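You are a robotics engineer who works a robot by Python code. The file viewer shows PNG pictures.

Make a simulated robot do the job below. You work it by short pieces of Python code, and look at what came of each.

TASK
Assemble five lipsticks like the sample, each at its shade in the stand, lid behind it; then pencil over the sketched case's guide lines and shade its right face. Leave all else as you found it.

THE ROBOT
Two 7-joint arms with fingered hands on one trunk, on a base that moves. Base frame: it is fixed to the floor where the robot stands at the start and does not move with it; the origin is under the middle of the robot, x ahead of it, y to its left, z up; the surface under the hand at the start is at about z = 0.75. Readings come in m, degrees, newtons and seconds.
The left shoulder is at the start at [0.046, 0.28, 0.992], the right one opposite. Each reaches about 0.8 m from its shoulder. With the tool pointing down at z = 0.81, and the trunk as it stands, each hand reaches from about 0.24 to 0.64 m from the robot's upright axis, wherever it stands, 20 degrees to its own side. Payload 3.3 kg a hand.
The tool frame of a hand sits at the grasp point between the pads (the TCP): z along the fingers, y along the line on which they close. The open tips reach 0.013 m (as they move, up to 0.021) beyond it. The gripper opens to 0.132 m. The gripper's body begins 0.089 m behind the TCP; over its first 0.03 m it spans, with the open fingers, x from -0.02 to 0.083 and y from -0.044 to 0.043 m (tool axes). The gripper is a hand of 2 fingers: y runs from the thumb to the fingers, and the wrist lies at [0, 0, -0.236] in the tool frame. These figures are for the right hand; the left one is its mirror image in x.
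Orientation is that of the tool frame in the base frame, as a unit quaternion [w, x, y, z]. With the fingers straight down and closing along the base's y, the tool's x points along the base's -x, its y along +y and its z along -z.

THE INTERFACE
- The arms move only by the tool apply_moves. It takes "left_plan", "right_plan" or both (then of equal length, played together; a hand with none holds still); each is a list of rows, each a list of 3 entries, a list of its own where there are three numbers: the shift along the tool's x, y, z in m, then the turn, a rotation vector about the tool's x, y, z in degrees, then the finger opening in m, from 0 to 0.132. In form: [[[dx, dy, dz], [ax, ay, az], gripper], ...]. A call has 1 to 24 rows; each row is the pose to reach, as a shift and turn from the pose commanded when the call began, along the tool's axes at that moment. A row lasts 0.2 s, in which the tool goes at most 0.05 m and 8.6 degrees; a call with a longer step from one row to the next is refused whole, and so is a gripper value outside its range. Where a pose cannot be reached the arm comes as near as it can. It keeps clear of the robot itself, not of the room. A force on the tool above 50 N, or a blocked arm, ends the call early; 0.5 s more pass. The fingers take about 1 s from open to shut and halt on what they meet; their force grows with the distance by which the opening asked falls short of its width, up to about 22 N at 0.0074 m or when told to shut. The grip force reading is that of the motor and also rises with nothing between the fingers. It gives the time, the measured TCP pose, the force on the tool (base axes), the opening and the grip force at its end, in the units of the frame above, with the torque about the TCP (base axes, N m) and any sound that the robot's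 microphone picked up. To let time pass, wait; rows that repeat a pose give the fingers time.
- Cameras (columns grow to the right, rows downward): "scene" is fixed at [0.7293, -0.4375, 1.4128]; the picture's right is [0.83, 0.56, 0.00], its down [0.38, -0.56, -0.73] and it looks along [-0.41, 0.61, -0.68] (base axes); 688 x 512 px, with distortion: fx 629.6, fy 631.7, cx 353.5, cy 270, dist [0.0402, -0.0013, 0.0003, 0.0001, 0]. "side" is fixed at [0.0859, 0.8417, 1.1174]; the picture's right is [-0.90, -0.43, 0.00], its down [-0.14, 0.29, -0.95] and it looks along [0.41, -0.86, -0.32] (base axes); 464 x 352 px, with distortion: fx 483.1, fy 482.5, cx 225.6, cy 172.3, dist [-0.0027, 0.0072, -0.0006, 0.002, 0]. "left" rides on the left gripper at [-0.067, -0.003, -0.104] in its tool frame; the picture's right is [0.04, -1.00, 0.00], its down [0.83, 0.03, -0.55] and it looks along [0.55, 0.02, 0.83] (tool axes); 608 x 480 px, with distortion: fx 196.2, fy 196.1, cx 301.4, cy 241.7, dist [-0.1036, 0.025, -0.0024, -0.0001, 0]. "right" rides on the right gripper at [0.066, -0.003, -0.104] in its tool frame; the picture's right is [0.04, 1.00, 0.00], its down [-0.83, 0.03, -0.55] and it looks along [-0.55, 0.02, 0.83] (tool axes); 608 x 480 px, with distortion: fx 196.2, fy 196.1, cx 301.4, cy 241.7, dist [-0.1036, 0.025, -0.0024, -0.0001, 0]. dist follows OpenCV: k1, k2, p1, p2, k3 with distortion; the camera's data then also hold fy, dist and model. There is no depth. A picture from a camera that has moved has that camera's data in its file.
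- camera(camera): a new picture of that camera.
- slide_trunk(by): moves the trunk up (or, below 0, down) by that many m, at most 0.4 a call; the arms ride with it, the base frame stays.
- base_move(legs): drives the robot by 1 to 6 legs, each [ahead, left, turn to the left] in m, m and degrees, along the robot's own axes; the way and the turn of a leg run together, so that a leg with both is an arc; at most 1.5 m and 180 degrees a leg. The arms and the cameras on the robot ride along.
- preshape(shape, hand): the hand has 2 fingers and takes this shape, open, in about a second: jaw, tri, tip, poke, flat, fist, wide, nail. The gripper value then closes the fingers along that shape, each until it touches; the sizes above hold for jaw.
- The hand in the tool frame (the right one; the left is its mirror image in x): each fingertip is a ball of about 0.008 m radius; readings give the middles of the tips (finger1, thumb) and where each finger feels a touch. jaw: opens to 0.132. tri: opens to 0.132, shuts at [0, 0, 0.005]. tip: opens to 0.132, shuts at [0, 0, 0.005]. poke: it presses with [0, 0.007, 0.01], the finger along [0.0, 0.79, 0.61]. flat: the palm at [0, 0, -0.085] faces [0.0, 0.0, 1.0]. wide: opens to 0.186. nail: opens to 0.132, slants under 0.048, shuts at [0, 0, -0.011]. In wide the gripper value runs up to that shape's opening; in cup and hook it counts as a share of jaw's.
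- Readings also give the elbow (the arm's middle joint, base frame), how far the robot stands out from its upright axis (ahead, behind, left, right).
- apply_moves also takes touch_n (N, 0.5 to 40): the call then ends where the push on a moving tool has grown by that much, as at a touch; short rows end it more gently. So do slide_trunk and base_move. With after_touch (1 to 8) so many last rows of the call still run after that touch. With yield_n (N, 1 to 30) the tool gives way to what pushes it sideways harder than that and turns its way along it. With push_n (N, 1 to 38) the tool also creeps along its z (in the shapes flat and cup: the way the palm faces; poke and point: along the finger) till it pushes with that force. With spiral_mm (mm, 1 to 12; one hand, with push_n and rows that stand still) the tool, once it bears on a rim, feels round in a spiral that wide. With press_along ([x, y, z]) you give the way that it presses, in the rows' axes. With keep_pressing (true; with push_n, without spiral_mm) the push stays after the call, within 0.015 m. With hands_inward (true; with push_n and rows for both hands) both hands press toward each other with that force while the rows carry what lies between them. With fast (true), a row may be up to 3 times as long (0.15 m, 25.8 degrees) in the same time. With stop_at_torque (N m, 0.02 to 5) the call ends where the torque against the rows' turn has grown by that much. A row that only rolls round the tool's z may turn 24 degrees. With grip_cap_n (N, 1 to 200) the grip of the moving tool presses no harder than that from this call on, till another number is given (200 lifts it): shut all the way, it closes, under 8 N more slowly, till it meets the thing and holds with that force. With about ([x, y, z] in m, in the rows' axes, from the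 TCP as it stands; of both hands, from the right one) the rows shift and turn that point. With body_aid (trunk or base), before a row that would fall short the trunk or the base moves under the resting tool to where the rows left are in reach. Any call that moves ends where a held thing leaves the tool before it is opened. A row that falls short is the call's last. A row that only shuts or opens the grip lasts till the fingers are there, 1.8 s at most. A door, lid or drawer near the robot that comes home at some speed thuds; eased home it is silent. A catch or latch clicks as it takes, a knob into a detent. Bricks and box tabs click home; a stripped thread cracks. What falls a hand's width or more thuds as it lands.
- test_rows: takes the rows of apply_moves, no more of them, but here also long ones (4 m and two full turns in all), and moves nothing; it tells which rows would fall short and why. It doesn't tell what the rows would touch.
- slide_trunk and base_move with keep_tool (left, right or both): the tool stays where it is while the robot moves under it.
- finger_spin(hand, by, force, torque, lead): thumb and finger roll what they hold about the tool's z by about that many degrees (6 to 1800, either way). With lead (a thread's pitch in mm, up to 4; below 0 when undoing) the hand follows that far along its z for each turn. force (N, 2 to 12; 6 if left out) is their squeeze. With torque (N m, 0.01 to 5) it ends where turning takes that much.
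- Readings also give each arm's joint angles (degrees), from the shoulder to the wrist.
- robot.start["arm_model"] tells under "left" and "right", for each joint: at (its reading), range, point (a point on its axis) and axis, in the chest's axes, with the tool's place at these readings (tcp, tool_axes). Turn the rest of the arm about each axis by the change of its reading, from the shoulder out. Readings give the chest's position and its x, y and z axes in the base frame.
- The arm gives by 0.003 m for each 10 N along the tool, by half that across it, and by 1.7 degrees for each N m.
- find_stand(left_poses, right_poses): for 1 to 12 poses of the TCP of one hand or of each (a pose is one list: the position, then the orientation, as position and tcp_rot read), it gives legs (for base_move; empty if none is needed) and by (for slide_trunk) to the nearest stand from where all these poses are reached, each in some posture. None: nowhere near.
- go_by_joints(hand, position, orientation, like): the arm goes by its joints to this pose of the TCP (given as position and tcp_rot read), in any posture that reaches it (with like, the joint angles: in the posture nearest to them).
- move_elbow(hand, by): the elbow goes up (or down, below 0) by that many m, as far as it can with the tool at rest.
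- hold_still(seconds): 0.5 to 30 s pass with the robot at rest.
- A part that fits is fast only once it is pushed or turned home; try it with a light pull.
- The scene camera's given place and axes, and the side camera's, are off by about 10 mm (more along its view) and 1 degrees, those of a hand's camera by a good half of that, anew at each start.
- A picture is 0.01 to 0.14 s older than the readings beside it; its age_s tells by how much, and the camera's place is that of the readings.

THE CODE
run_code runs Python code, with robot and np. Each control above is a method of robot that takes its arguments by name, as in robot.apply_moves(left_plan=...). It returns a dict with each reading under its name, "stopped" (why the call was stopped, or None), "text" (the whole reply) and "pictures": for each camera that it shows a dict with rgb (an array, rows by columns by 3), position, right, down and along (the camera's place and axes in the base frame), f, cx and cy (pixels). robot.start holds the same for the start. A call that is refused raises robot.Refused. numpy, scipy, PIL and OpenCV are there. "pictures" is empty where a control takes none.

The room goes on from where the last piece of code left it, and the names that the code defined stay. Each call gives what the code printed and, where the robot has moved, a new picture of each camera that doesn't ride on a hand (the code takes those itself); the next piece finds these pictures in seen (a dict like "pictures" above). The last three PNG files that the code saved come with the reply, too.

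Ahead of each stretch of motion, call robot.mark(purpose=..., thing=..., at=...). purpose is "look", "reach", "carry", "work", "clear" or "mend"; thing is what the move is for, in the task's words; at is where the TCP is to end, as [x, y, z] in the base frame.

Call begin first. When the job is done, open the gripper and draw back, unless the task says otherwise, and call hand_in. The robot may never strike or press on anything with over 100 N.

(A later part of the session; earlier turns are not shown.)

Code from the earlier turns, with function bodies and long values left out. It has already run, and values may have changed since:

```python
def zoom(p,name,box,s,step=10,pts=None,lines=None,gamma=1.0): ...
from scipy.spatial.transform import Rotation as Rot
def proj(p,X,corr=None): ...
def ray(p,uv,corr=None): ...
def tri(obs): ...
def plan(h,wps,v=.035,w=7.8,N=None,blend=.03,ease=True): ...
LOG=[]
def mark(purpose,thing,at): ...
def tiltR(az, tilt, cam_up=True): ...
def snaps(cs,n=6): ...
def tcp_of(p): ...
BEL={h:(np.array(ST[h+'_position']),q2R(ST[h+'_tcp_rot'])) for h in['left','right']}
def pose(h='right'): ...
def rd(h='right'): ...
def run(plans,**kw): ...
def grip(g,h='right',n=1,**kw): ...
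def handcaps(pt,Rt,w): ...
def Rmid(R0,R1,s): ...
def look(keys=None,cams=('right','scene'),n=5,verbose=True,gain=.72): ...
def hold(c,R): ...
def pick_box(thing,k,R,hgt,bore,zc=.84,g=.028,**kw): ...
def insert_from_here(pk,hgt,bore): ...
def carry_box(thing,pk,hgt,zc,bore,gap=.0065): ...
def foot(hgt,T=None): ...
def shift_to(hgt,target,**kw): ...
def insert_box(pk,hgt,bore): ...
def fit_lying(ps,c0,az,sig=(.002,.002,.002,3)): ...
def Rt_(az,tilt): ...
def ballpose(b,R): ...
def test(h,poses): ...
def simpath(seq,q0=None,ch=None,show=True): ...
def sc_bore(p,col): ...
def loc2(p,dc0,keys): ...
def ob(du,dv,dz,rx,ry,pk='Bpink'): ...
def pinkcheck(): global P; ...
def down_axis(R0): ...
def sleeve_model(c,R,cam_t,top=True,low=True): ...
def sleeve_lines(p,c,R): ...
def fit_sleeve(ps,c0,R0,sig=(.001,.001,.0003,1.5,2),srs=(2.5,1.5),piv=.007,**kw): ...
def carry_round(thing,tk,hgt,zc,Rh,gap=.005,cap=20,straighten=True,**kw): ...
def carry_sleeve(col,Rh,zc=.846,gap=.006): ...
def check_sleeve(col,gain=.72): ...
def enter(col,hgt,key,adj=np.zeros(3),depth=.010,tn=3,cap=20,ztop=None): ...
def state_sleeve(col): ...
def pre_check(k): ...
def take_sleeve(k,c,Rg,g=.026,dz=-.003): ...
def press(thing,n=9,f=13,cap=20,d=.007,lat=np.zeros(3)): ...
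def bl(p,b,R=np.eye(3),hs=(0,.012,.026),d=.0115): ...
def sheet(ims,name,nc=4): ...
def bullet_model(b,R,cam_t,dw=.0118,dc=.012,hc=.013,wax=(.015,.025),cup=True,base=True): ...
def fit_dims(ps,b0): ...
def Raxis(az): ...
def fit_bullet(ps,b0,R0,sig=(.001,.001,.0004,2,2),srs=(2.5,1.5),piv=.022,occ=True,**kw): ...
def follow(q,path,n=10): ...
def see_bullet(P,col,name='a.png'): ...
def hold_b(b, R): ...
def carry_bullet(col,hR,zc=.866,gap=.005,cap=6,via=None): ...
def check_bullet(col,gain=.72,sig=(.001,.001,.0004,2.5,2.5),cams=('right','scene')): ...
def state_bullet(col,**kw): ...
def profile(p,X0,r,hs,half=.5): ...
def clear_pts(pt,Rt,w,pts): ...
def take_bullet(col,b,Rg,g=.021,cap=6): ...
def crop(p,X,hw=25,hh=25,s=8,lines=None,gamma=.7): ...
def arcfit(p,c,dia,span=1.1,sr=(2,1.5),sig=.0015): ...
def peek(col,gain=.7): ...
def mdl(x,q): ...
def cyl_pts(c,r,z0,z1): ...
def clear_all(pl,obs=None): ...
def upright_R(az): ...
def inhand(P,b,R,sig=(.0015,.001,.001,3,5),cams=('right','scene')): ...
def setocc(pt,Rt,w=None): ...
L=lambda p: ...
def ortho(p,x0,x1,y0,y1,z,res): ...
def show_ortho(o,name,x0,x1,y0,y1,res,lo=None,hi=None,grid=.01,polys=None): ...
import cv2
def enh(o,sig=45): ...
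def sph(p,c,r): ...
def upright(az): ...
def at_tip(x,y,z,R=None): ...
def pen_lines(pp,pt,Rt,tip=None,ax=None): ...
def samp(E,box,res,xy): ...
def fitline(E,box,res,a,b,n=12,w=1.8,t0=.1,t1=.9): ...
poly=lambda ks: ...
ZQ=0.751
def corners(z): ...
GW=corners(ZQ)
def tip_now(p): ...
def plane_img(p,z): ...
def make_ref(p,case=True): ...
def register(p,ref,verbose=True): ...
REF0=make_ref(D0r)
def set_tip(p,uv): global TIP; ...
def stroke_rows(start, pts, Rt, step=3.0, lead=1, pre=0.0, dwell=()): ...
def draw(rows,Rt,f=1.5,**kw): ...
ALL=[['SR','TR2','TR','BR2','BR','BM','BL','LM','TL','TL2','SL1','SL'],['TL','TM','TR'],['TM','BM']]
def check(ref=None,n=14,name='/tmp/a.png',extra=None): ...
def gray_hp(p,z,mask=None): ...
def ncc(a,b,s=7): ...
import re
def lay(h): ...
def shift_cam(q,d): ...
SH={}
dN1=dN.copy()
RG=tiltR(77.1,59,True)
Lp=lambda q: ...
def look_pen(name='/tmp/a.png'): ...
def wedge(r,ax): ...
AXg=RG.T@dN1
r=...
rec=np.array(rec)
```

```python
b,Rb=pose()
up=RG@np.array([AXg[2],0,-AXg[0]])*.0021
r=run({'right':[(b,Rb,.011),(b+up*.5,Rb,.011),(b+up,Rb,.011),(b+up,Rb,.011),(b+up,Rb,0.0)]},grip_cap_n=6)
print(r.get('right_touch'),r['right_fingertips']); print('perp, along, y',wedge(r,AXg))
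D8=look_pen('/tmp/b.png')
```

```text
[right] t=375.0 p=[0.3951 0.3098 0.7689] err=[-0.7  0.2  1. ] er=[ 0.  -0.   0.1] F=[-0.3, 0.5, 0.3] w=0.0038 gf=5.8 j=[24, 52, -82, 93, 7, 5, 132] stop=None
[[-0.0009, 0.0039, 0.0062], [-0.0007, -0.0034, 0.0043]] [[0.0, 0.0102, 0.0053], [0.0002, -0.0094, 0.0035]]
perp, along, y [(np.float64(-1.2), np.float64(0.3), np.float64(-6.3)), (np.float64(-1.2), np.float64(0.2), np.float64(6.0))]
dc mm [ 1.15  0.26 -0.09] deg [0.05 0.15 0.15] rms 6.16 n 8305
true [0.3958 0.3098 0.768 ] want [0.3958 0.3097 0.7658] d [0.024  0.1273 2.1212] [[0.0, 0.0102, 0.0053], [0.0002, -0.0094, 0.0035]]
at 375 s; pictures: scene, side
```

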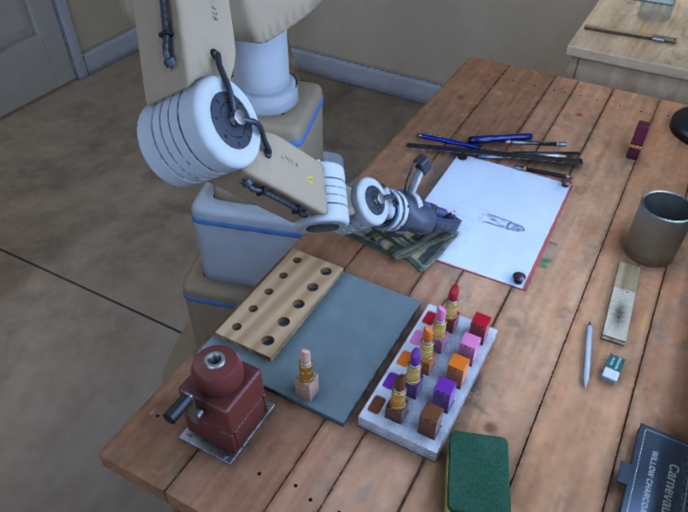

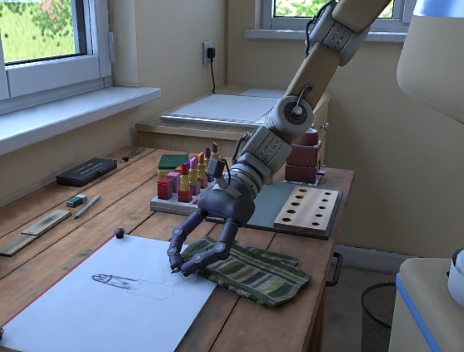

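View /tmp/b.png

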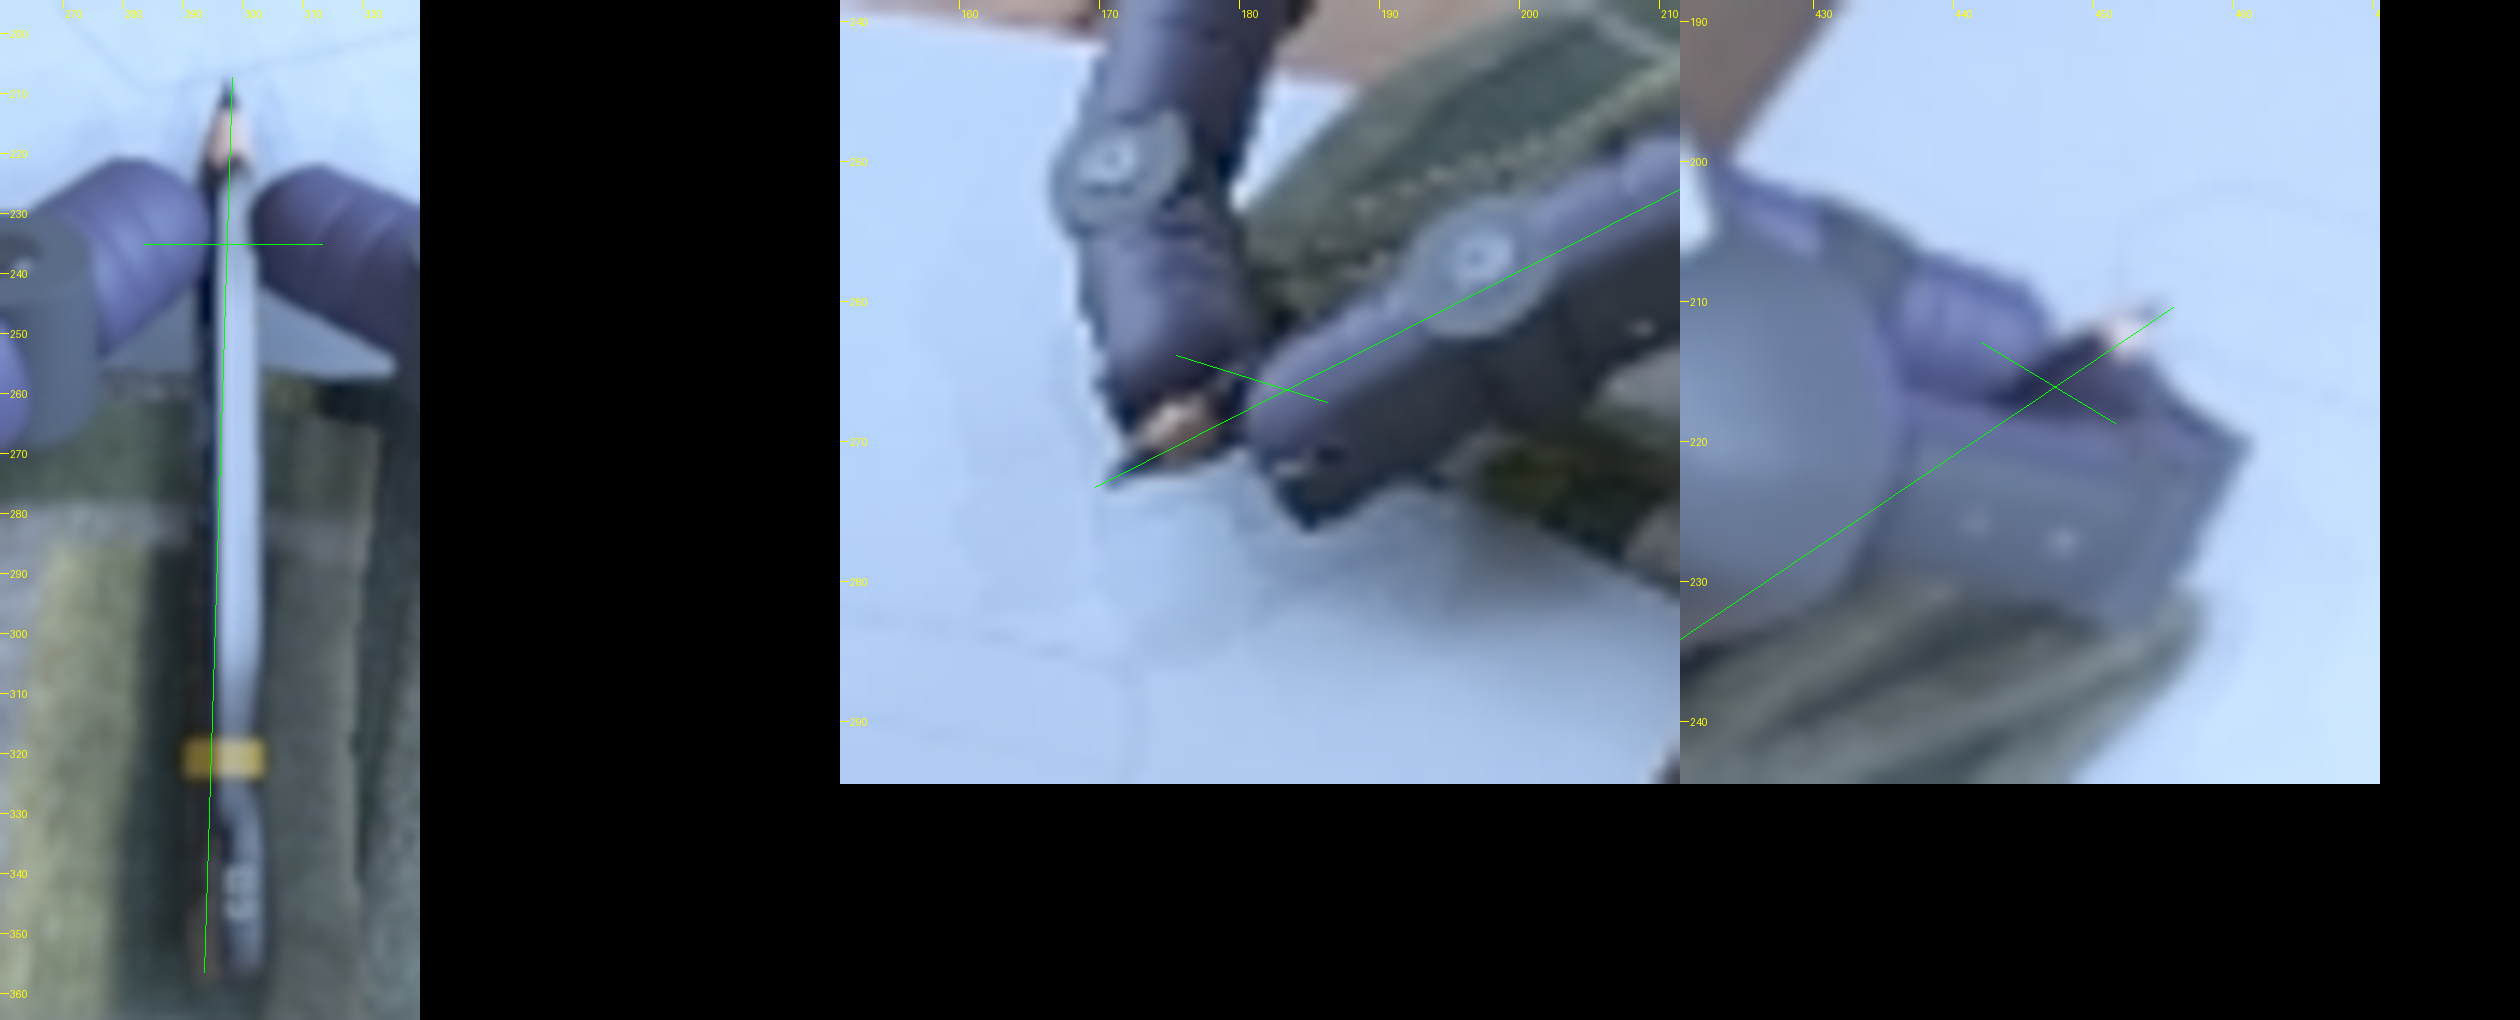

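```python
b,Rb=pose(); dn=-up/np.linalg.norm(up)*.0009
r=run({'right':[(b,Rb,.0105),(b+dn,Rb,.0105),(b+dn,Rb,.0105),(b+dn,Rb,0.0)]},grip_cap_n=7)
print(r.get('right_touch'),r['right_fingertips']); print('perp, along, y',wedge(r,AXg))
D9=look_pen('/tmp/b.png')
```

```text
[right] t=377.2 p=[0.3943 0.3103 0.7674] err=[-1.5  0.7  0.4] er=[ 0.  -0.   0.1] F=[0.5, 0.2, -0.4] w=0.0051 gf=6.9 j=[24, 52, -82, 92, 7, 5, 132] stop=None
[[-0.0008, 0.004, 0.0044], [0.0013, -0.0032, 0.0041]] [[0.0, 0.0102, 0.0053], [0.0002, -0.0094, 0.0035]]
perp, along, y [(np.float64(-0.2), np.float64(-1.2), np.float64(-6.2)), (np.float64(0.6), np.float64(1.1), np.float64(6.2))]
dc mm [0.84 1.23 0.99] deg [ 0.07 -0.02  0.13] rms 6.09 n 8350
true [0.3955 0.3097 0.7665] want [0.3958 0.3097 0.7658] d [-0.265   0.0535  0.6497] [[0.0, 0.0102, 0.0053], [0.0002, -0.0094, 0.0035]]
at 377 s; pictures: scene, side
```

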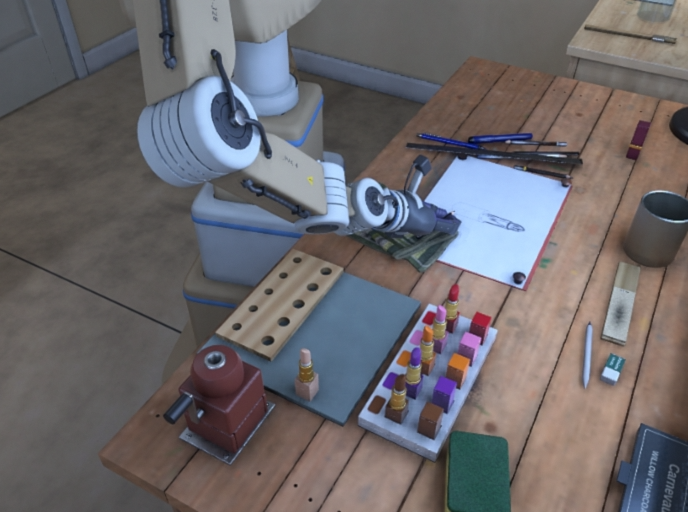

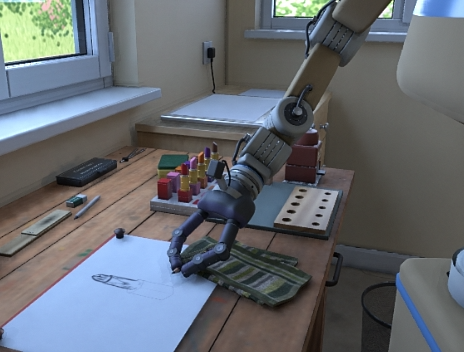

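```python
b,Rb=pose()
mark('carry','pencil',b+[0,0,.012])
r=run({'right':[(b,Rb,0.0),(b,Rb,0.0),(b+[0,0,.002],Rb,0.0),(b+[0,0,.005],Rb,0.0),(b+[0,0,.008],Rb,0.0)]},grip_cap_n=18)
print(r.get('right_touch'),r['right_fingertips']); print('perp, along, y',wedge(r,AXg))
D10=look_pen('/tmp/b.png')
```

```text
[right] t=378.5 p=[0.394  0.3114 0.7745] err=[-1.8  1.8 -0.5] er=[ 0.1 -0.1 -0. ] F=[0.5, 0.3, 0.1] w=0.0044 gf=17.8 j=[24, 53, -82, 94, 6, 4, 132] stop=None
[[-0.0002, 0.0036, 0.0057], [0.0004, -0.0027, 0.0036]] [[0.0004, 0.0087, 0.005], [0.0, -0.0078, 0.0041]]
perp, along, y [(np.float64(-0.9), np.float64(0.3), np.float64(-5.1)), (np.float64(0.6), np.float64(-0.2), np.float64(5.1))]
dc mm [0.01 0.69 1.29] deg [0.21 0.05 0.14] rms 6.42 n 8043
true [0.3958 0.3101 0.7744] want [0.3958 0.3097 0.7658] d [0.0082 0.4348 8.5208] [[0.0004, 0.0087, 0.005], [0.0, -0.0078, 0.0041]]
at 379 s; pictures: scene, side
```

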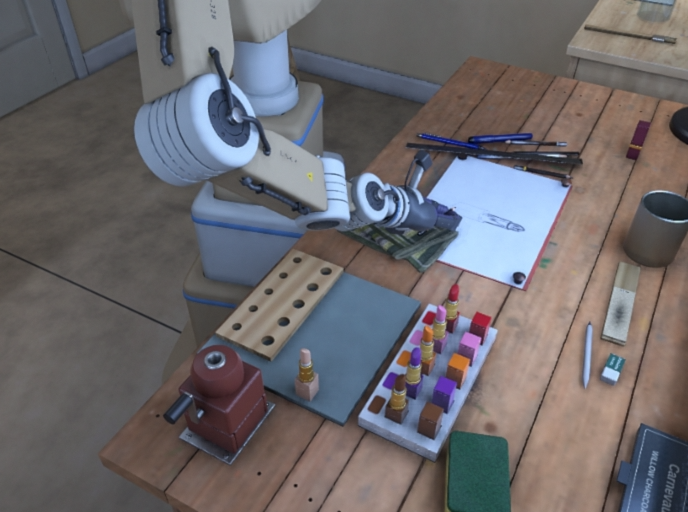

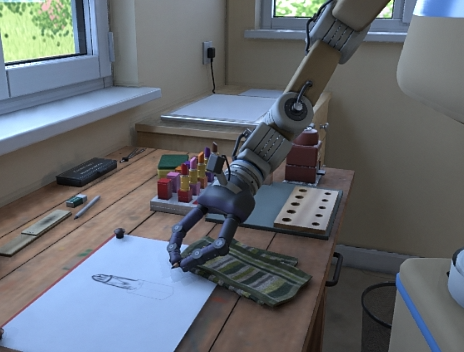

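View /tmp/b.png

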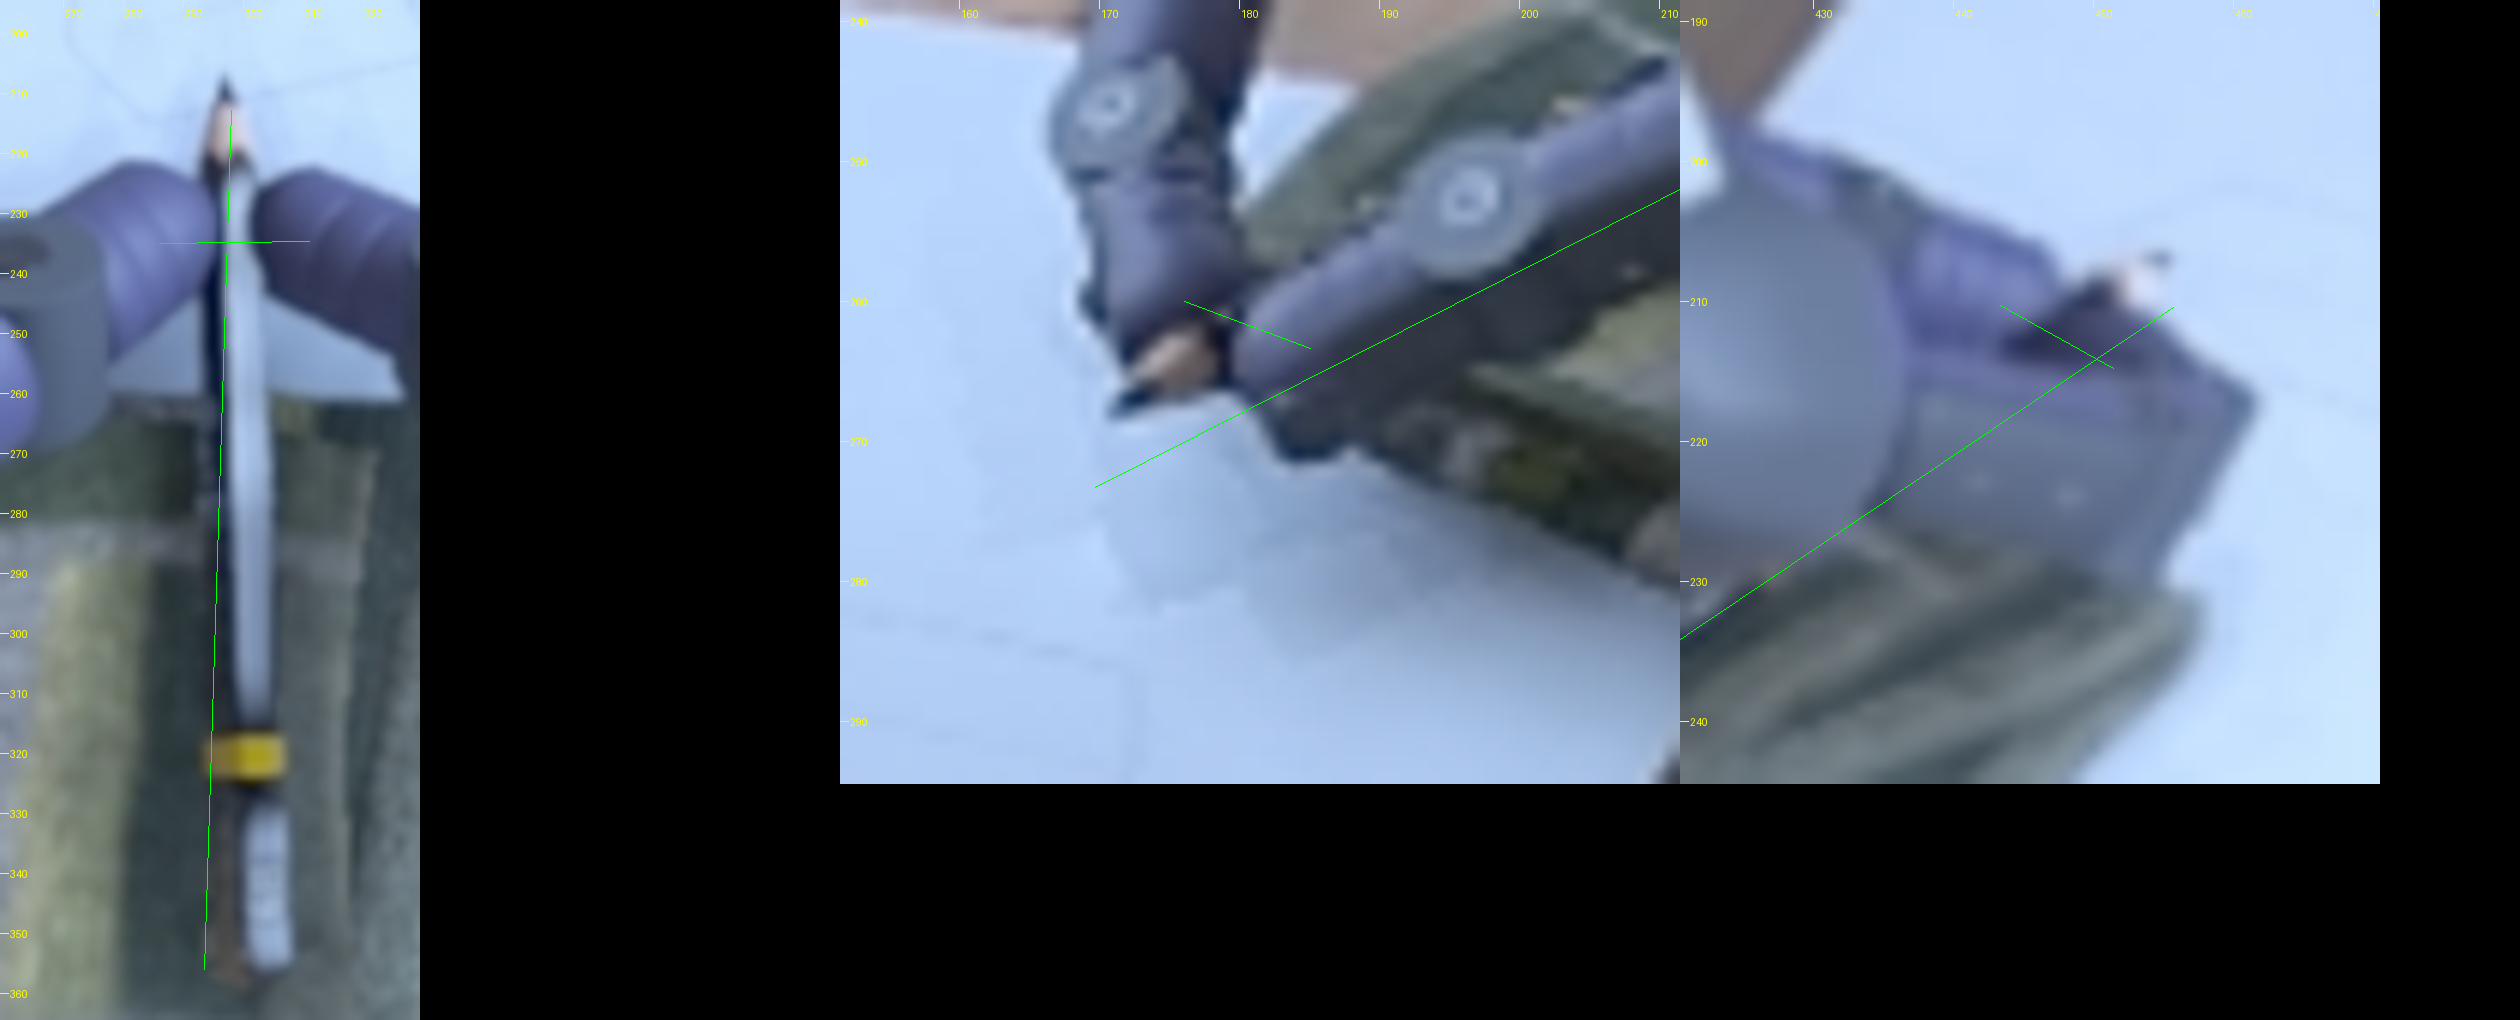

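```python
p=D10['right']; s=D10['side']; c=D10['scene']; pt,Rt=tcp_of(p)
tip=tri([(p,(297.1,206.6)),(s,(170.7,268.4)),(c,(455.7,206.7))]); TIP=Rt.T@(tip-pt); print(TIP*1000,proj(p,tip),proj(s,tip),proj(c,tip))
# axis: through the pinch centre; band ray as a check
PC=np.array([.0002,.0004,.0046]); t_,d_=ray(p,(300.6,321.5)); d_=d_[0]
ks=np.linspace(.06,.16,2001); Xb=t_+ks[:,None]*d_; j=np.argmin(np.abs(np.linalg.norm(Xb-tip,axis=1)-.075)+(ks<.095)*1); bandT=Rt.T@(Xb[j]-pt); print('band',bandT*1000,ks[j])
print((TIP-PC)/np.linalg.norm(TIP-PC),np.linalg.norm(TIP-PC),(TIP-bandT)/np.linalg.norm(TIP-bandT))
bs=tri([(p,(300.6,321.5)),(s,(203.7,246.0))]); print('band via side',Rt.T@(bs-pt)*1000,np.linalg.norm(bs-tip), (Rt.T@(tip-bs))/np.linalg.norm(bs-tip))
```

```text
[11.6788 -1.3363 23.7844] [[296.9078 207.2703]] [[170.3931 268.3921]] [[455.6729 206.4983]]
band [-31.3678   3.0427 -39.3216] 0.1199
[ 0.5119 -0.0774  0.8555] 0.022423667633699566 [ 0.5626 -0.0572  0.8248]
band via side [-25.6405   3.1384 -42.9113] 0.07655767943776651 [ 0.4875 -0.0584  0.8712]
at 379 s; pictures: none, as the robot has not moved
```

```python
AX=np.array([.53,-.06,.846]); AX/=np.linalg.norm(AX)
def upright(az):
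    R=tiltR(az,-np.degrees(np.arctan2(AX[0],AX[2])),True); a=R@AX; v=np.cross(a,[0,0,-1.]); return Rot.from_rotvec(v/np.linalg.norm(v)*np.arcsin(np.linalg.norm(v))).as_matrix()@R
RW=upright(186)
b,Rb=pose(); BEL['right']=(b+.75*(pt-b),Rb); p0,R0=pose()
pe=at_tip(*(GW['SR']+[0,0,.007]))
mid=Rmid(R0,RW,.5); pm=at_tip(0.425,0.345,ZQ+0.042,mid)
pl=plan('right',[(pm,mid,0),(pe,RW,0)],v=.02,w=7.6)
def low(p_,R_):
    Cc,Bb=handcaps(p_,R_,.005); return round(min([min(a[2],b[2])-r_ for a,b,r_ in Cc+Bb]+[(p_+R_@(TIP-AX*.096))[2]-.0036])*1000-751)
print(len(pl),[low(p_,R_) for p_,R_,g in pl]); print([round((p_+R_@TIP)[2]*1000-751) for p_,R_,g in pl]); print(clear_all(pl))
t_=test('right',[(p_,R_) for p_,R_,g in pl][1::2]+[(at_tip(*GW[k]),RW) for k in ['SR','BR','BM','BL','TL','SL']]); print(t_)
if t_.startswith('every') and len(pl)<=24:
    mark('carry','pencil',pe)
    r=run({'right':pl}); print('perp, along, y',wedge(r,AX))
    HM=np.ones((480,608),np.uint8)
    cv2.fillPoly(HM,[np.array([(293,203),(301,203),(305,218),(320,218),(362,230),(426,264),(440,480),(145,480),(152,260),(224,230),(275,217),(289,217)])],0)
    D11=snaps(['right','side','scene'],14); p=D11['right']; register(p,REF0); print(tip_now(p),GW['SR'])
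    zoom(p,'/tmp/a.png',(250,110,370,370),5,step=10,lines=[proj(p,np.array([GW[k] for k in ks])) for ks in ALL])
    s=shift_cam(D11['side'],SH['side']); c=shift_cam(D11['scene'],SH['scene']); pt,Rt=tcp_of(p); mid_=pt+Rt@(TIP-AX*.045)
    sheet([crop(s,mid_,25,50,10,lines=pen_lines(s,pt,Rt)),crop(c,mid_,30,50,10,lines=pen_lines(c,pt,Rt))],'/tmp/b.png')
```

```text
19 [13, 16, 19, 22, 25, 28, 31, 32, 33, 33, 33, 32, 30, 28, 25, 23, 21, 19, 18]
[23, 25, 28, 30, 32, 34, 35, 35, 34, 33, 31, 28, 25, 21, 17, 14, 10, 8, 7]
[115, 114, 116, 120, 127, 135, 144, 153, 163, 172, 178, 183, 189, 194, 199, 200, 202, 204, 205]
every row is in reach
[right] t=383.5 p=[0.4408 0.352  0.7854] err=[-2.1 -0.4  1. ] er=[-0.1 -0.2  0.3] F=[1.2, -0.1, 0.4] w=0.0044 gf=18.3 j=[68, 13, -109, 92, -66, -56, 96] stop=None
perp, along, y [(np.float64(0.6), np.float64(0.1), np.float64(-4.9)), (np.float64(-0.6), np.float64(-0.3), np.float64(6.5))]
dc mm [1.93 1.16 1.61] deg [-0.04  0.07  0.03] rms 1.97 n 8330
[0.445  0.3544 0.7586] [0.4456 0.3529 0.751 ]
at 384 s; pictures: scene, side, a.png, b.png
```

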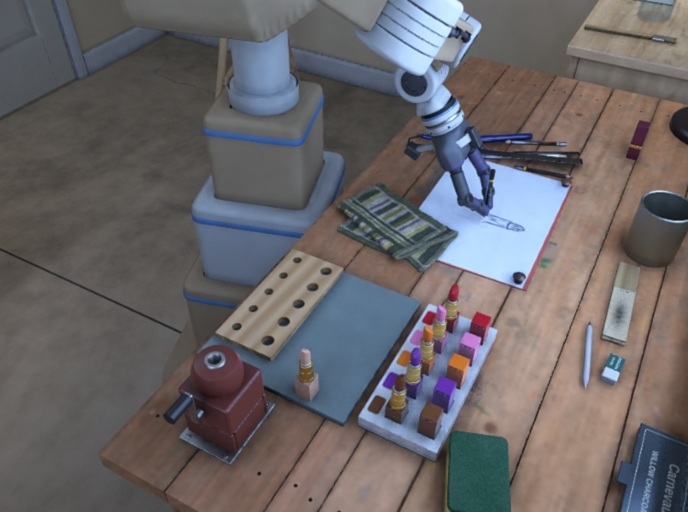

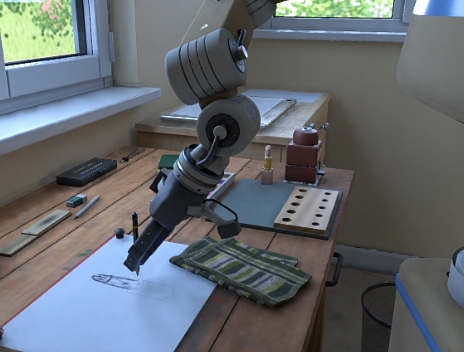

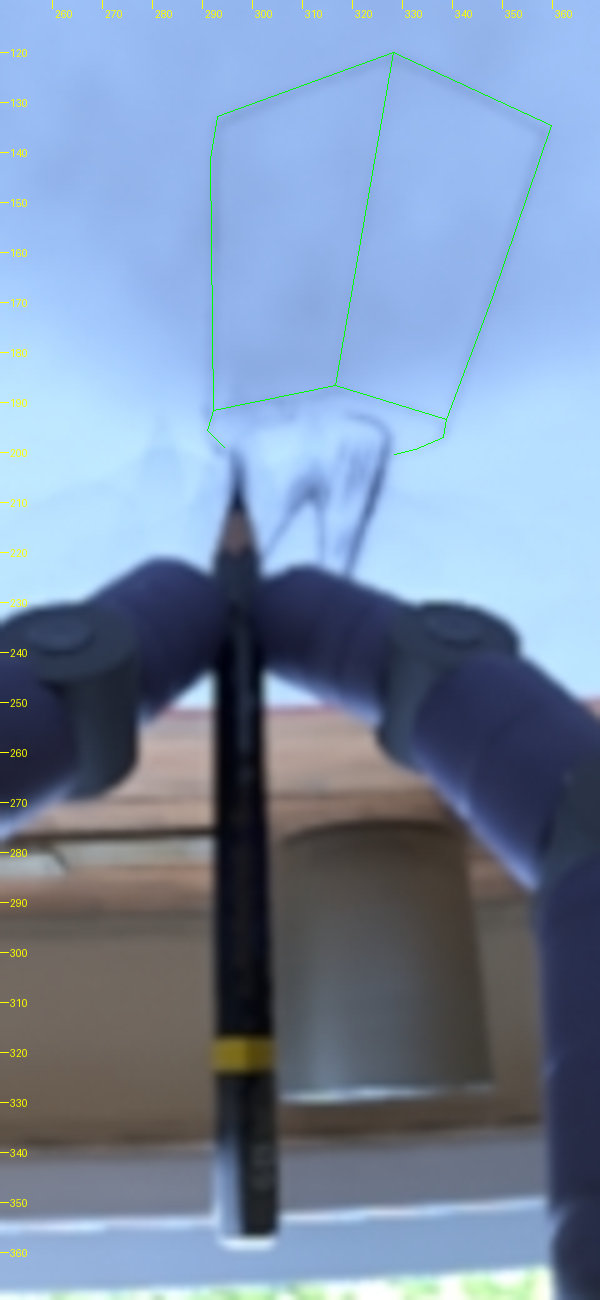

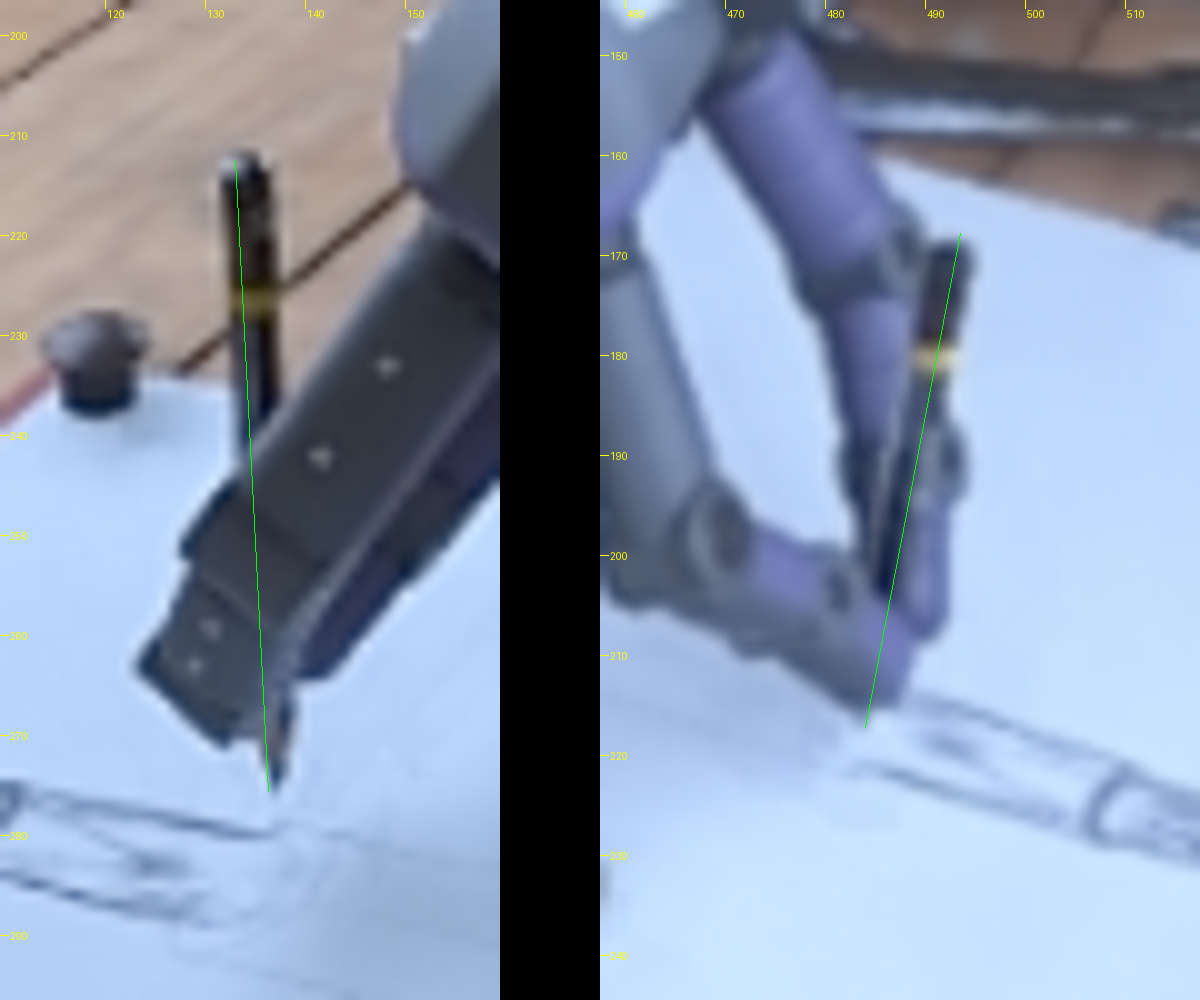

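```python
X=tri([(p,(297.1,206.8)),(s,(137.0,275.7))]); Tn=Rt.T@(X-pt); print(Tn*1000)
TIP=(TIP+2*Tn)/3; print(set_tip(p,(297.1,206.8)))
tn=tip_now(p); print(tn); p0,R0=pose(); dxy=(GW['SR']-tn)*[1,1,0]; h=(tn[2]-ZQ)*1000; print(dxy*1000,h)
zs_=[1.5,3.2,h-3.2,h-2.4]+list(h+np.arange(-1.8,2.3,.45))
rows=[(p0+dxy*min(1,(i+1)/3)-[0,0,z/1000],R0,0) for i,z in enumerate(zs_)]
mark('work','pencil over the guide lines',p0+dxy-[0,0,h/1000])
r=run({'right':rows},touch_n=1.3)
D12=snaps(['right','side'],14); p=D12['right']; register(p,REF0); print(tip_now(p),GW['SR'])
zoom(p,'/tmp/a.png',(270,180,340,235),16,step=5,gamma=1.6,lines=[proj(p,np.array([GW[k] for k in ks])) for ks in ALL])
```

```text
[12.4551 -1.1987 23.0129]
[12.2537 -1.2117 23.2943]
[0.4442 0.3545 0.7588]
[ 1.3503 -1.5351 -0.    ] 7.756953444865711
[right] t=386.2 p=[0.4423 0.3499 0.778 ] err=[-2.  -1.   3.6] er=[-0.1 -0.2  0.4] F=[-0.8, -0.2, 1.3] w=0.0044 gf=17.2 j=[67, 13, -110, 91, -63, -56, 93] stop=stopped in row 11 (right hand): the force on the tool changed by as much as was asked; the commanded pose now lies on the row's line, as far along as the tool got
dc mm [ 2.31 -0.23  0.58] deg [-0.1   0.09 -0.03] rms 2.26 n 7490
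[0.4455 0.3531 0.7513] [0.4456 0.3529 0.751 ]
at 386 s; pictures: scene, side, a.png
```

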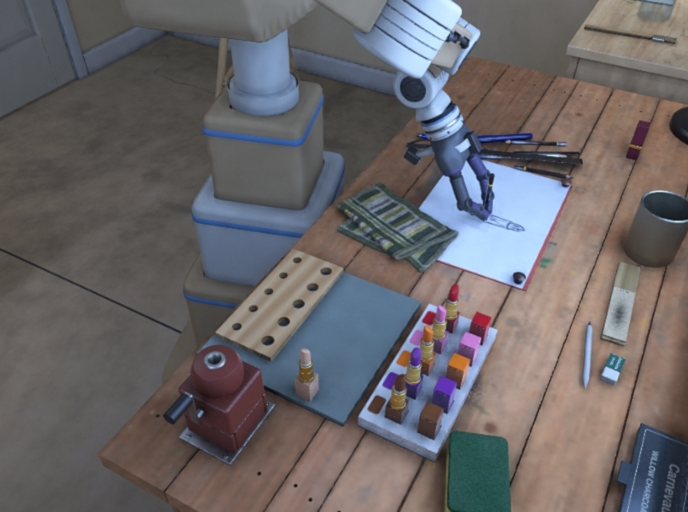

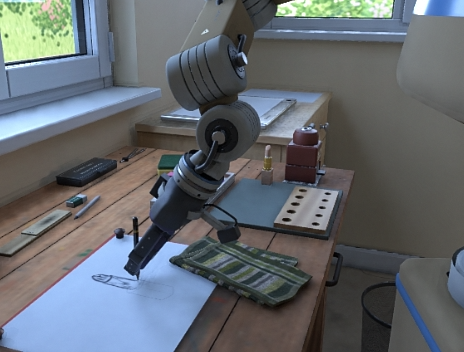

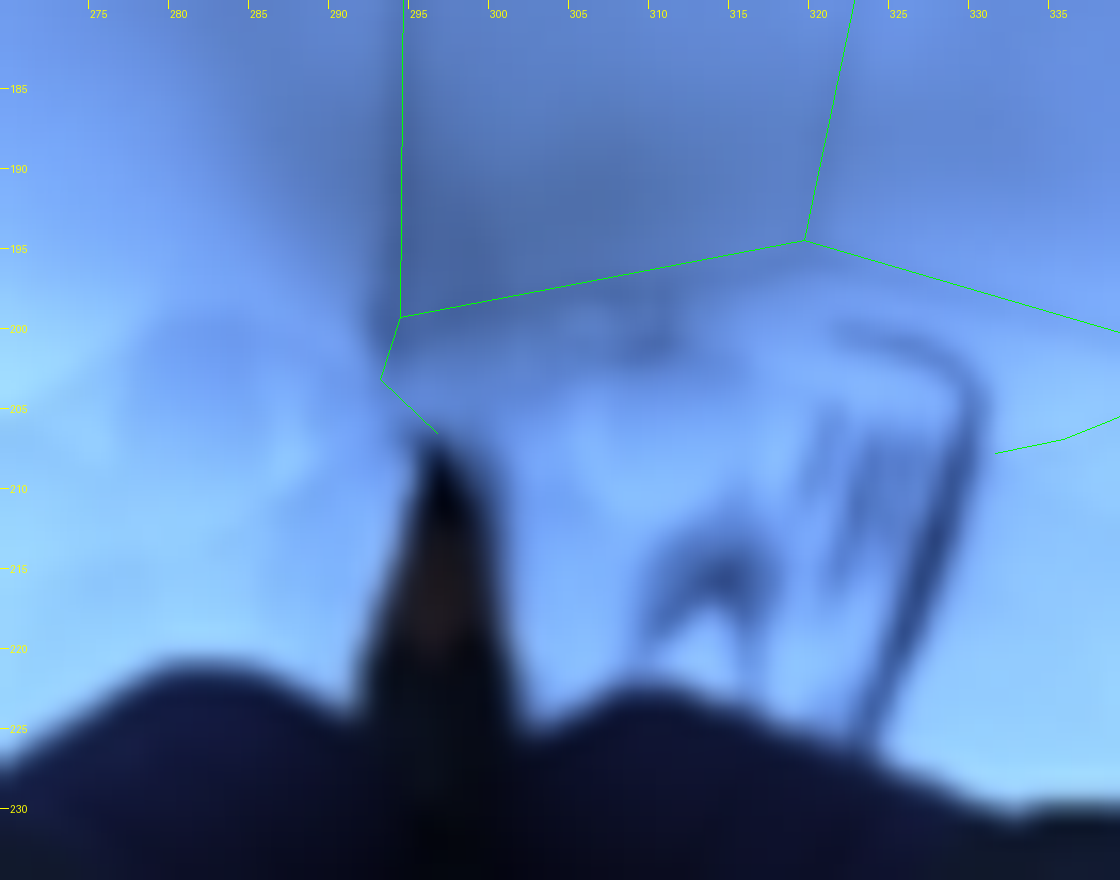

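```python
Rt=tcp_of(p)[1]; start=tip_now(p)
mid1=GW['TR']+(GW['BR2']-GW['TR'])*.55
rows=stroke_rows(start,[GW['TR2'],GW['TR'],mid1],Rt,step=2.5,lead=2,pre=0.0003)
mark('work','pencil over the guide lines',rd()[0]+(mid1-start)*[1,1,0])
r=draw(rows,Rt,3.0); print('perp, along, y',wedge(r,AX))
D13=check(); print('want',mid1)
zoom(D13,'/tmp/b.png',(270,190,340,365),6,step=10)
D13s=snaps(['side','scene'],16)
Xs=np.array([.43,.36,ZQ])
sheet([crop(D13s['side'],Xs,30,20,14,gamma=1.5),crop(D13s['scene'],Xs,30,20,14,gamma=1.5)],'/tmp/c.png')
```

```text
[right] t=389.6 p=[0.4119 0.3457 0.7757] F=[0.6, 0.8, 3.1] w=0.0045 gf=18.0 j=[63.5, 11.6, -107.6, 94.4, -72.1, -60.9, 101.9] stop=None
15 rows; touch [[0.0, 0.0037, 0.0037], [0.0001, -0.0025, 0.0033]] torque [0.01, -0.02, -0.04] mean None
[]
perp, along, y [(np.float64(0.4), np.float64(-0.0), np.float64(-5.0)), (np.float64(0.1), np.float64(-1.0), np.float64(6.5))]
dc mm [ 0.44 -0.04  1.82] deg [ 0.    0.05 -0.11] rms 2.12 n 5273
nominal tip [0.4153 0.3485 0.7501]
want [0.4151 0.3476 0.751 ]
at 390 s; pictures: scene, side, a.png, b.png, c.png
```

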